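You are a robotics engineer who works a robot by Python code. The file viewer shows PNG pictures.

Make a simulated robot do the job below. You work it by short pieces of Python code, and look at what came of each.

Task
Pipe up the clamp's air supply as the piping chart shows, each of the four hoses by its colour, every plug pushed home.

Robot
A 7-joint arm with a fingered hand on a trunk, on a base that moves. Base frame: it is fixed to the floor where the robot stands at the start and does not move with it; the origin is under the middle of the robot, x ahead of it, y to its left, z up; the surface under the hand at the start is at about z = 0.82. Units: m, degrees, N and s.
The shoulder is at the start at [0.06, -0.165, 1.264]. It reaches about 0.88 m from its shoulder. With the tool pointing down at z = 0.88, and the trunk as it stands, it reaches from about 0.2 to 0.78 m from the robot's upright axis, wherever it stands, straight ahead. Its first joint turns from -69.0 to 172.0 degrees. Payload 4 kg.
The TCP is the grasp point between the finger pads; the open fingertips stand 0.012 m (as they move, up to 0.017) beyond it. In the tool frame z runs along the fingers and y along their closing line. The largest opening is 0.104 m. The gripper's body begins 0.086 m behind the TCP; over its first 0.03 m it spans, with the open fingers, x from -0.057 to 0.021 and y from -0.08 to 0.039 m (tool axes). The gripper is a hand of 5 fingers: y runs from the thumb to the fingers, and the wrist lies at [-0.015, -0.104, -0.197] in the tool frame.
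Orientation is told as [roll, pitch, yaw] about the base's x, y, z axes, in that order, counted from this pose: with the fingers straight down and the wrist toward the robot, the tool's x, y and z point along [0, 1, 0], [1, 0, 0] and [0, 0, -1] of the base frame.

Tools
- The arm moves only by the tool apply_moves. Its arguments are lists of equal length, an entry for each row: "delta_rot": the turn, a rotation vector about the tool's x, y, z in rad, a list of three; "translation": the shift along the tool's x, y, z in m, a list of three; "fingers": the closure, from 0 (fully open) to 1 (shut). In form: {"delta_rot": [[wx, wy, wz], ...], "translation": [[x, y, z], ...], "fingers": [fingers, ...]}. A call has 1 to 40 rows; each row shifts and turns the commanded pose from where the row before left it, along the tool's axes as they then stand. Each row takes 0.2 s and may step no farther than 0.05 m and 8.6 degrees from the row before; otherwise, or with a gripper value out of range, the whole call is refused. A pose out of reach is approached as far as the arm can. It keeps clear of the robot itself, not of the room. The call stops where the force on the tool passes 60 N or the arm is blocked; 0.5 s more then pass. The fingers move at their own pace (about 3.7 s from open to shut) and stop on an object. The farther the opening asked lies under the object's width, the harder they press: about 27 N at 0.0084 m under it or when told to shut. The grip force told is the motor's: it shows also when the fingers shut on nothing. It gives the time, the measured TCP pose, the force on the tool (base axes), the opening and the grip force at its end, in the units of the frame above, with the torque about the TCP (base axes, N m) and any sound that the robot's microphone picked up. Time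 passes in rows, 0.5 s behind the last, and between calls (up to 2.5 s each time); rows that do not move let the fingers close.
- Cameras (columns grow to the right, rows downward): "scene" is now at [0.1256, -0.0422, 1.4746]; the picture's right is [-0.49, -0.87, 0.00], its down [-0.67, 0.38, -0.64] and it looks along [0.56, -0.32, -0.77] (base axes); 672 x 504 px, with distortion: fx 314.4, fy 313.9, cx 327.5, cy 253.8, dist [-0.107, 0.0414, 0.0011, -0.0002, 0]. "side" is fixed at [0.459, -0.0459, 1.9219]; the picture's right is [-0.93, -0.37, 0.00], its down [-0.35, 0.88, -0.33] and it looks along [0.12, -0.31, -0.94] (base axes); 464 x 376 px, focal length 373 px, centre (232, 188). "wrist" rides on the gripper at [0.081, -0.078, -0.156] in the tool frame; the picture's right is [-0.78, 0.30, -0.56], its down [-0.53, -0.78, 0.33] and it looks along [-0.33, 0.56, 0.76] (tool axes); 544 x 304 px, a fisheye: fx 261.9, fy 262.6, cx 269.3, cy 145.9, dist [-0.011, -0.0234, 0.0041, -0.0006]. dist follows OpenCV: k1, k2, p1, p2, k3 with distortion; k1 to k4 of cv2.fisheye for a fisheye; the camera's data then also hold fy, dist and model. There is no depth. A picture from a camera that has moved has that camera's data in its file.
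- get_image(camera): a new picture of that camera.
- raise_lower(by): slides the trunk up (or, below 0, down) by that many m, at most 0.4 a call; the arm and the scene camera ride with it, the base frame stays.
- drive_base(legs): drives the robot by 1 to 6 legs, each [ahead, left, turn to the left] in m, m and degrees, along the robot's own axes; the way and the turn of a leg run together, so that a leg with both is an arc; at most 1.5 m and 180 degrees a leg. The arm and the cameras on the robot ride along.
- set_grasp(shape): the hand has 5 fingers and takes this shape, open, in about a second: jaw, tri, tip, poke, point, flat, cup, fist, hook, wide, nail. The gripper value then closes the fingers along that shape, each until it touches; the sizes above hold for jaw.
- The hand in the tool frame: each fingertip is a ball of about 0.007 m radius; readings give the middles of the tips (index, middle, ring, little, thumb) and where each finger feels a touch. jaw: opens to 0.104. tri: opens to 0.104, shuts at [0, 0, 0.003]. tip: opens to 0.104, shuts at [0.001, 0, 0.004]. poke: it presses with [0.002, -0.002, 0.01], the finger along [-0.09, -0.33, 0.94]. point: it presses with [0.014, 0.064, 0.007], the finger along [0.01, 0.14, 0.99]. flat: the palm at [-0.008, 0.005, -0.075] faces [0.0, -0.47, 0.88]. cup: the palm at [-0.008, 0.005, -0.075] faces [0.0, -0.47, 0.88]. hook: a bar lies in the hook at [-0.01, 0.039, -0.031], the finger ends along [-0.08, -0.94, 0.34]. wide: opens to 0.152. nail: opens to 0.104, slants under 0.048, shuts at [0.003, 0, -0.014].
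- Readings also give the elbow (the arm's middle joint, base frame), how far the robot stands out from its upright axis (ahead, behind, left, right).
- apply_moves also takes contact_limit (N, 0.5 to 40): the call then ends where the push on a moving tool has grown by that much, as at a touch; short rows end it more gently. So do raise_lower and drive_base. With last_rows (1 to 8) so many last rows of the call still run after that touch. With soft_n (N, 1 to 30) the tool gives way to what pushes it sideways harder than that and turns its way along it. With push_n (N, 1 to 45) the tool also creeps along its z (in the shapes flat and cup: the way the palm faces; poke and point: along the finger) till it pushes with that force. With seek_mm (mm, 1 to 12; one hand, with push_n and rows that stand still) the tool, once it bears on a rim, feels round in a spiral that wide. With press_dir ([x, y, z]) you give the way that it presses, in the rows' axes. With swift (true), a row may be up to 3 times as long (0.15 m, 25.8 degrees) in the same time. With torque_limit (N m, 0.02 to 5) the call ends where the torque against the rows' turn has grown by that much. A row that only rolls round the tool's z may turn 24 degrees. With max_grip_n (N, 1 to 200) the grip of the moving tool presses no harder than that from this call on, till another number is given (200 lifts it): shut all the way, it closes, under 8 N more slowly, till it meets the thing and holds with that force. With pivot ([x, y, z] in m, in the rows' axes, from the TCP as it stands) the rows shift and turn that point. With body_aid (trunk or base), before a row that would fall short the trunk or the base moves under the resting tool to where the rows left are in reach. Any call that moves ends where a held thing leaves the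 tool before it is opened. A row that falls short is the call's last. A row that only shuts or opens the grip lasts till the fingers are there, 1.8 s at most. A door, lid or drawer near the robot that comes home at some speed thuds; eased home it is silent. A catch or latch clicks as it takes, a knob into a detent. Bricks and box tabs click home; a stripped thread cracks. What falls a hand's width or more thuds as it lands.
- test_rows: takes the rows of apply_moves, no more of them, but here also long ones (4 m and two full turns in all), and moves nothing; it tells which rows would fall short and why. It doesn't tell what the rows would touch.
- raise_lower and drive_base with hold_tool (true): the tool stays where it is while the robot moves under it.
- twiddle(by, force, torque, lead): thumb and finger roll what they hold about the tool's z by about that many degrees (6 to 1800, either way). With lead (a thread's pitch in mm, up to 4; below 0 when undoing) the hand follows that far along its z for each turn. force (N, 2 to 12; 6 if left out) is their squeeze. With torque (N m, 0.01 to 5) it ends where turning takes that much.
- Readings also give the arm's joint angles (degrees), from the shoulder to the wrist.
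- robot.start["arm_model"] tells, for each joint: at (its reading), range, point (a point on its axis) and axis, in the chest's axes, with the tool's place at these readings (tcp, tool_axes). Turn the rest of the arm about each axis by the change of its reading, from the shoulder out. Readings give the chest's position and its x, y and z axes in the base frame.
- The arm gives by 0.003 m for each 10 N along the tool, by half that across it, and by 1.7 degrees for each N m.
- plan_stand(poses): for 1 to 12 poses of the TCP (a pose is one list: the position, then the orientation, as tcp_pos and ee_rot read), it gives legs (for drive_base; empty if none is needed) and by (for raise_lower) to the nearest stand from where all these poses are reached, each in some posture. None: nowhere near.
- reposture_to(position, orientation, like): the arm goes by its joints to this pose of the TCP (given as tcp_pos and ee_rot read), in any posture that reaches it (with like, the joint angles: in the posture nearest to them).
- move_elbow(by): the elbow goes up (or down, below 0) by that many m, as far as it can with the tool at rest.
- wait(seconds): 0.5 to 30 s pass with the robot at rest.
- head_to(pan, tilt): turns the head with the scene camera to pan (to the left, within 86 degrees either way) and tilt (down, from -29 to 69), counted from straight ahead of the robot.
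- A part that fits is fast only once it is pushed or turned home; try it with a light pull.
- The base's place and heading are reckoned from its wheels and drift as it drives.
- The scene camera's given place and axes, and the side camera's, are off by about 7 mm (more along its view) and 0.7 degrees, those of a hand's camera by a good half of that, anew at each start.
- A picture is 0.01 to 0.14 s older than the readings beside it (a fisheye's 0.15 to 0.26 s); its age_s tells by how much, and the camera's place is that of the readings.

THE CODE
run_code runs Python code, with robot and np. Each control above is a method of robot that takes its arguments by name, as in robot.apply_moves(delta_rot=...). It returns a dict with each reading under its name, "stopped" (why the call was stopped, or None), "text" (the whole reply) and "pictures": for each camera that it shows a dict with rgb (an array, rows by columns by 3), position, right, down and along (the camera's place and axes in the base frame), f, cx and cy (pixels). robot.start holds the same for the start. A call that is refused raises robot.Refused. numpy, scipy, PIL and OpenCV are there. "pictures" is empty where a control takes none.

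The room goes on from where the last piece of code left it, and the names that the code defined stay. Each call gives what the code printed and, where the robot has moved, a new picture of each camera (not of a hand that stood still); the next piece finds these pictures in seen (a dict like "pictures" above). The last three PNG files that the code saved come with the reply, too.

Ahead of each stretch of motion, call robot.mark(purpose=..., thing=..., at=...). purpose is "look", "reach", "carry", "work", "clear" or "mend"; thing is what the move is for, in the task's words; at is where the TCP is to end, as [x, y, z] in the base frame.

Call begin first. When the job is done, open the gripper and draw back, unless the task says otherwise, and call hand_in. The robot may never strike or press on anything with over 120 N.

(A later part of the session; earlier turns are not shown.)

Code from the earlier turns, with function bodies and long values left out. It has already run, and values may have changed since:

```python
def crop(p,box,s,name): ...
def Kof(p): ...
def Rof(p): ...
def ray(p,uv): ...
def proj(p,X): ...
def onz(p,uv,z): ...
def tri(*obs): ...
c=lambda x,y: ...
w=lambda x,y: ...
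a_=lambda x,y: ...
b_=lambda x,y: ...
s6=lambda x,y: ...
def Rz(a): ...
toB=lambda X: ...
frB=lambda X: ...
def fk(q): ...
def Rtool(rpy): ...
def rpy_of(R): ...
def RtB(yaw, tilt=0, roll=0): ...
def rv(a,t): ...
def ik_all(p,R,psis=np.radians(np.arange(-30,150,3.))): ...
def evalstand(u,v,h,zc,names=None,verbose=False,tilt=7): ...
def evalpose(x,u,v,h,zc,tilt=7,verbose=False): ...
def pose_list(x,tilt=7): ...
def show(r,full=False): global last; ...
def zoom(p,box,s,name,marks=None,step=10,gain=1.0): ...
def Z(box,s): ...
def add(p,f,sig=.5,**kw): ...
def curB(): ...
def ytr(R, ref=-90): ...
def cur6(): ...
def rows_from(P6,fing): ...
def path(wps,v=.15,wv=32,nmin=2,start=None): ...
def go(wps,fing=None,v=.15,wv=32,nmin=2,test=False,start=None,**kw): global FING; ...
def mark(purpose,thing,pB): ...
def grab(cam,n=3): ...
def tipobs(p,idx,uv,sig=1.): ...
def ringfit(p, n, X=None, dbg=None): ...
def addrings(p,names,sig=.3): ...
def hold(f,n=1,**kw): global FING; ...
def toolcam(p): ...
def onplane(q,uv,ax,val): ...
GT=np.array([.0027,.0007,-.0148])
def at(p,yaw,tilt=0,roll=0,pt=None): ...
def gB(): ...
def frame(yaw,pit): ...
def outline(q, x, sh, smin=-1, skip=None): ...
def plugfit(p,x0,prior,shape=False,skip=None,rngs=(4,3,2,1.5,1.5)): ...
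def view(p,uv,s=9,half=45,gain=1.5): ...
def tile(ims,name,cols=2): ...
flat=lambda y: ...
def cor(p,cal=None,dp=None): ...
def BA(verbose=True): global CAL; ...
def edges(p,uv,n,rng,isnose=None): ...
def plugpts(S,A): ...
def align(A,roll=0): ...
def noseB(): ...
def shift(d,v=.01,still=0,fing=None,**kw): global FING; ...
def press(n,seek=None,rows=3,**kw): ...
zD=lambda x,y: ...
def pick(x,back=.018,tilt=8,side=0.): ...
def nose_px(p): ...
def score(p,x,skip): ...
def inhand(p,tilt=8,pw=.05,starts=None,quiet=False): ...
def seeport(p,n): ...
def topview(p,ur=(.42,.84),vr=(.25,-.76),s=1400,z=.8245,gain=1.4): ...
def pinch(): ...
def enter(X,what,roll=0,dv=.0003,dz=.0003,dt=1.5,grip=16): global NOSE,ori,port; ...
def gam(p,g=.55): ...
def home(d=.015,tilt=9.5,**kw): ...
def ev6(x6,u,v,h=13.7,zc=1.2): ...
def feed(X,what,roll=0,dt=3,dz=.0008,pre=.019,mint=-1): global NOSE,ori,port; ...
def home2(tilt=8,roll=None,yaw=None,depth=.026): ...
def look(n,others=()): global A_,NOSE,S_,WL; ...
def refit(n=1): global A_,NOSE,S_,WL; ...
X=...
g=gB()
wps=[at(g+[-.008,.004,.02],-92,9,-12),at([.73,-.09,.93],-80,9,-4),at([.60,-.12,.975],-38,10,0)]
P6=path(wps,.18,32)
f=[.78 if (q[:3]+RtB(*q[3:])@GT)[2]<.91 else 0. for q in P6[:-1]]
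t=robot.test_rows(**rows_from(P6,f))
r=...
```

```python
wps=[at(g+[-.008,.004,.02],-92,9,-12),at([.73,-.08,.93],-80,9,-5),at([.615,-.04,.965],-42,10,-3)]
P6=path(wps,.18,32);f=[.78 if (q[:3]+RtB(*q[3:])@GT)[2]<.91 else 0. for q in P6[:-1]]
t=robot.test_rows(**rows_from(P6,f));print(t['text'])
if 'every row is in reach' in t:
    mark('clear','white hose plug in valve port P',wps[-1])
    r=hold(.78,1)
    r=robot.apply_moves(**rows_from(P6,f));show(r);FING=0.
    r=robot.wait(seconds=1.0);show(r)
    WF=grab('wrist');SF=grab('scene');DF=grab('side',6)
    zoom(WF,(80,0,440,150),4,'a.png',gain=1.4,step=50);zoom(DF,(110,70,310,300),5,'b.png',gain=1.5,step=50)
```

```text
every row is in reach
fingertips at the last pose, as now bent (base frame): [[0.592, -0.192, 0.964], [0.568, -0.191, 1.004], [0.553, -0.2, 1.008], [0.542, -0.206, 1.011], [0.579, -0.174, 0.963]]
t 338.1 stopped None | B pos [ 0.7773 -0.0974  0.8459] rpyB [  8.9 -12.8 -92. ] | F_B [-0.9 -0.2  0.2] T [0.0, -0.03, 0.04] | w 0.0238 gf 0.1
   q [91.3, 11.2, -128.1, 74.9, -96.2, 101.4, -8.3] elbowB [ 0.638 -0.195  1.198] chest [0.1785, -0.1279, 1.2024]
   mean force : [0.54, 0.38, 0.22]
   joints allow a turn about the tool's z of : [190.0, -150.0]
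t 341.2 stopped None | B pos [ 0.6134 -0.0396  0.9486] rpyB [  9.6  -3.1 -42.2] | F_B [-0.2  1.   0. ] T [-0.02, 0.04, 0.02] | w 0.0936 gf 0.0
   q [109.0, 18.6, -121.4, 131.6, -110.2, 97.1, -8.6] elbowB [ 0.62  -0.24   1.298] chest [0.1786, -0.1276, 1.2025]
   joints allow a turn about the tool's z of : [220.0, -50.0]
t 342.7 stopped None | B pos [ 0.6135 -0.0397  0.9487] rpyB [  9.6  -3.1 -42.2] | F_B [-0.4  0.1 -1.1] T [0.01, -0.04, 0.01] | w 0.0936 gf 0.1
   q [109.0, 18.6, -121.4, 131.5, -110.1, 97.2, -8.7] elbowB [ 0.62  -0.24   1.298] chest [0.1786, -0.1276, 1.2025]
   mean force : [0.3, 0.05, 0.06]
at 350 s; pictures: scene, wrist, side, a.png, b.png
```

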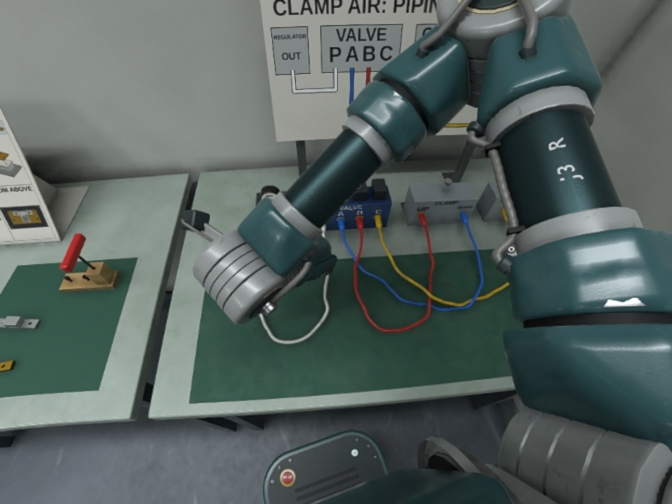

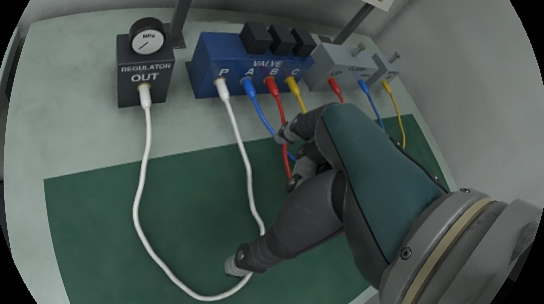

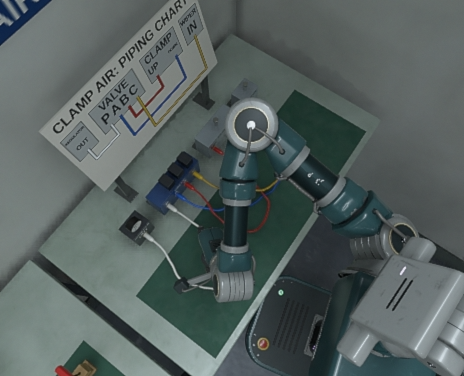

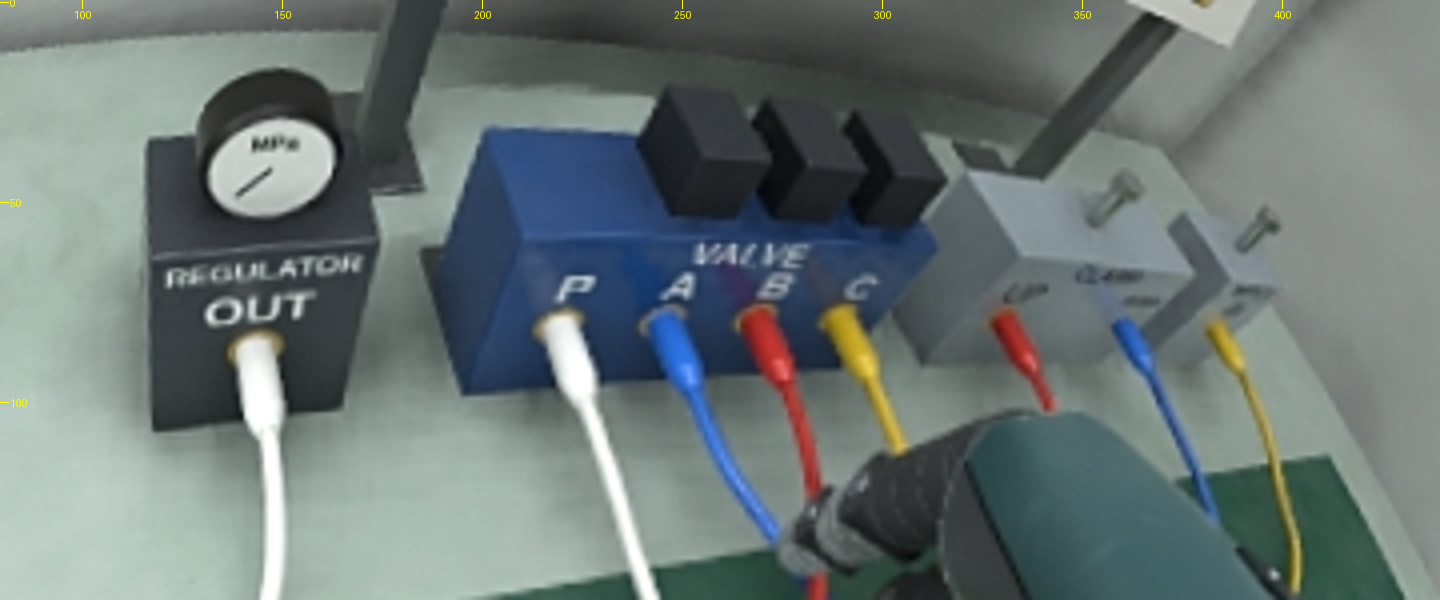

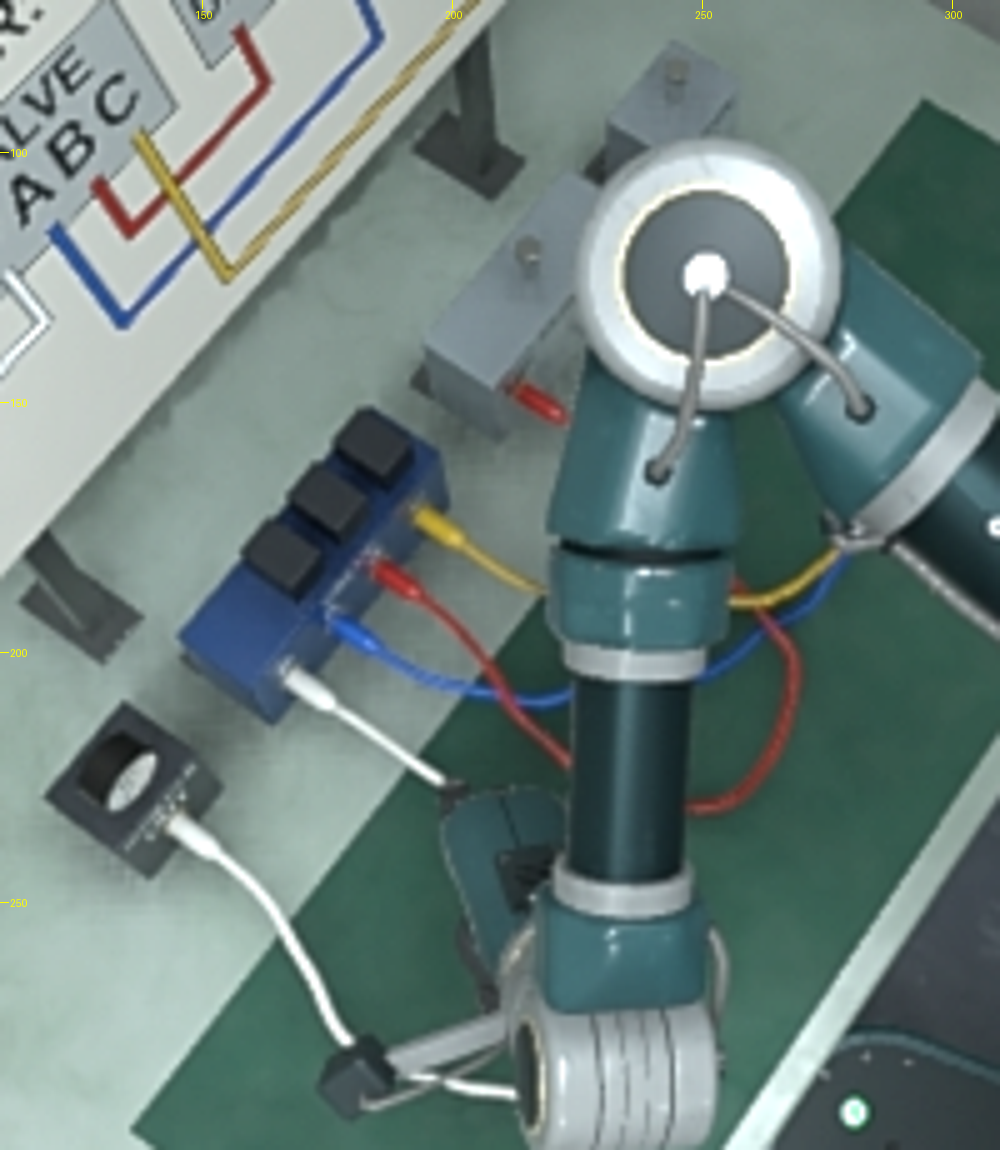

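Request:
hand_in()

```text
Handed in.
```

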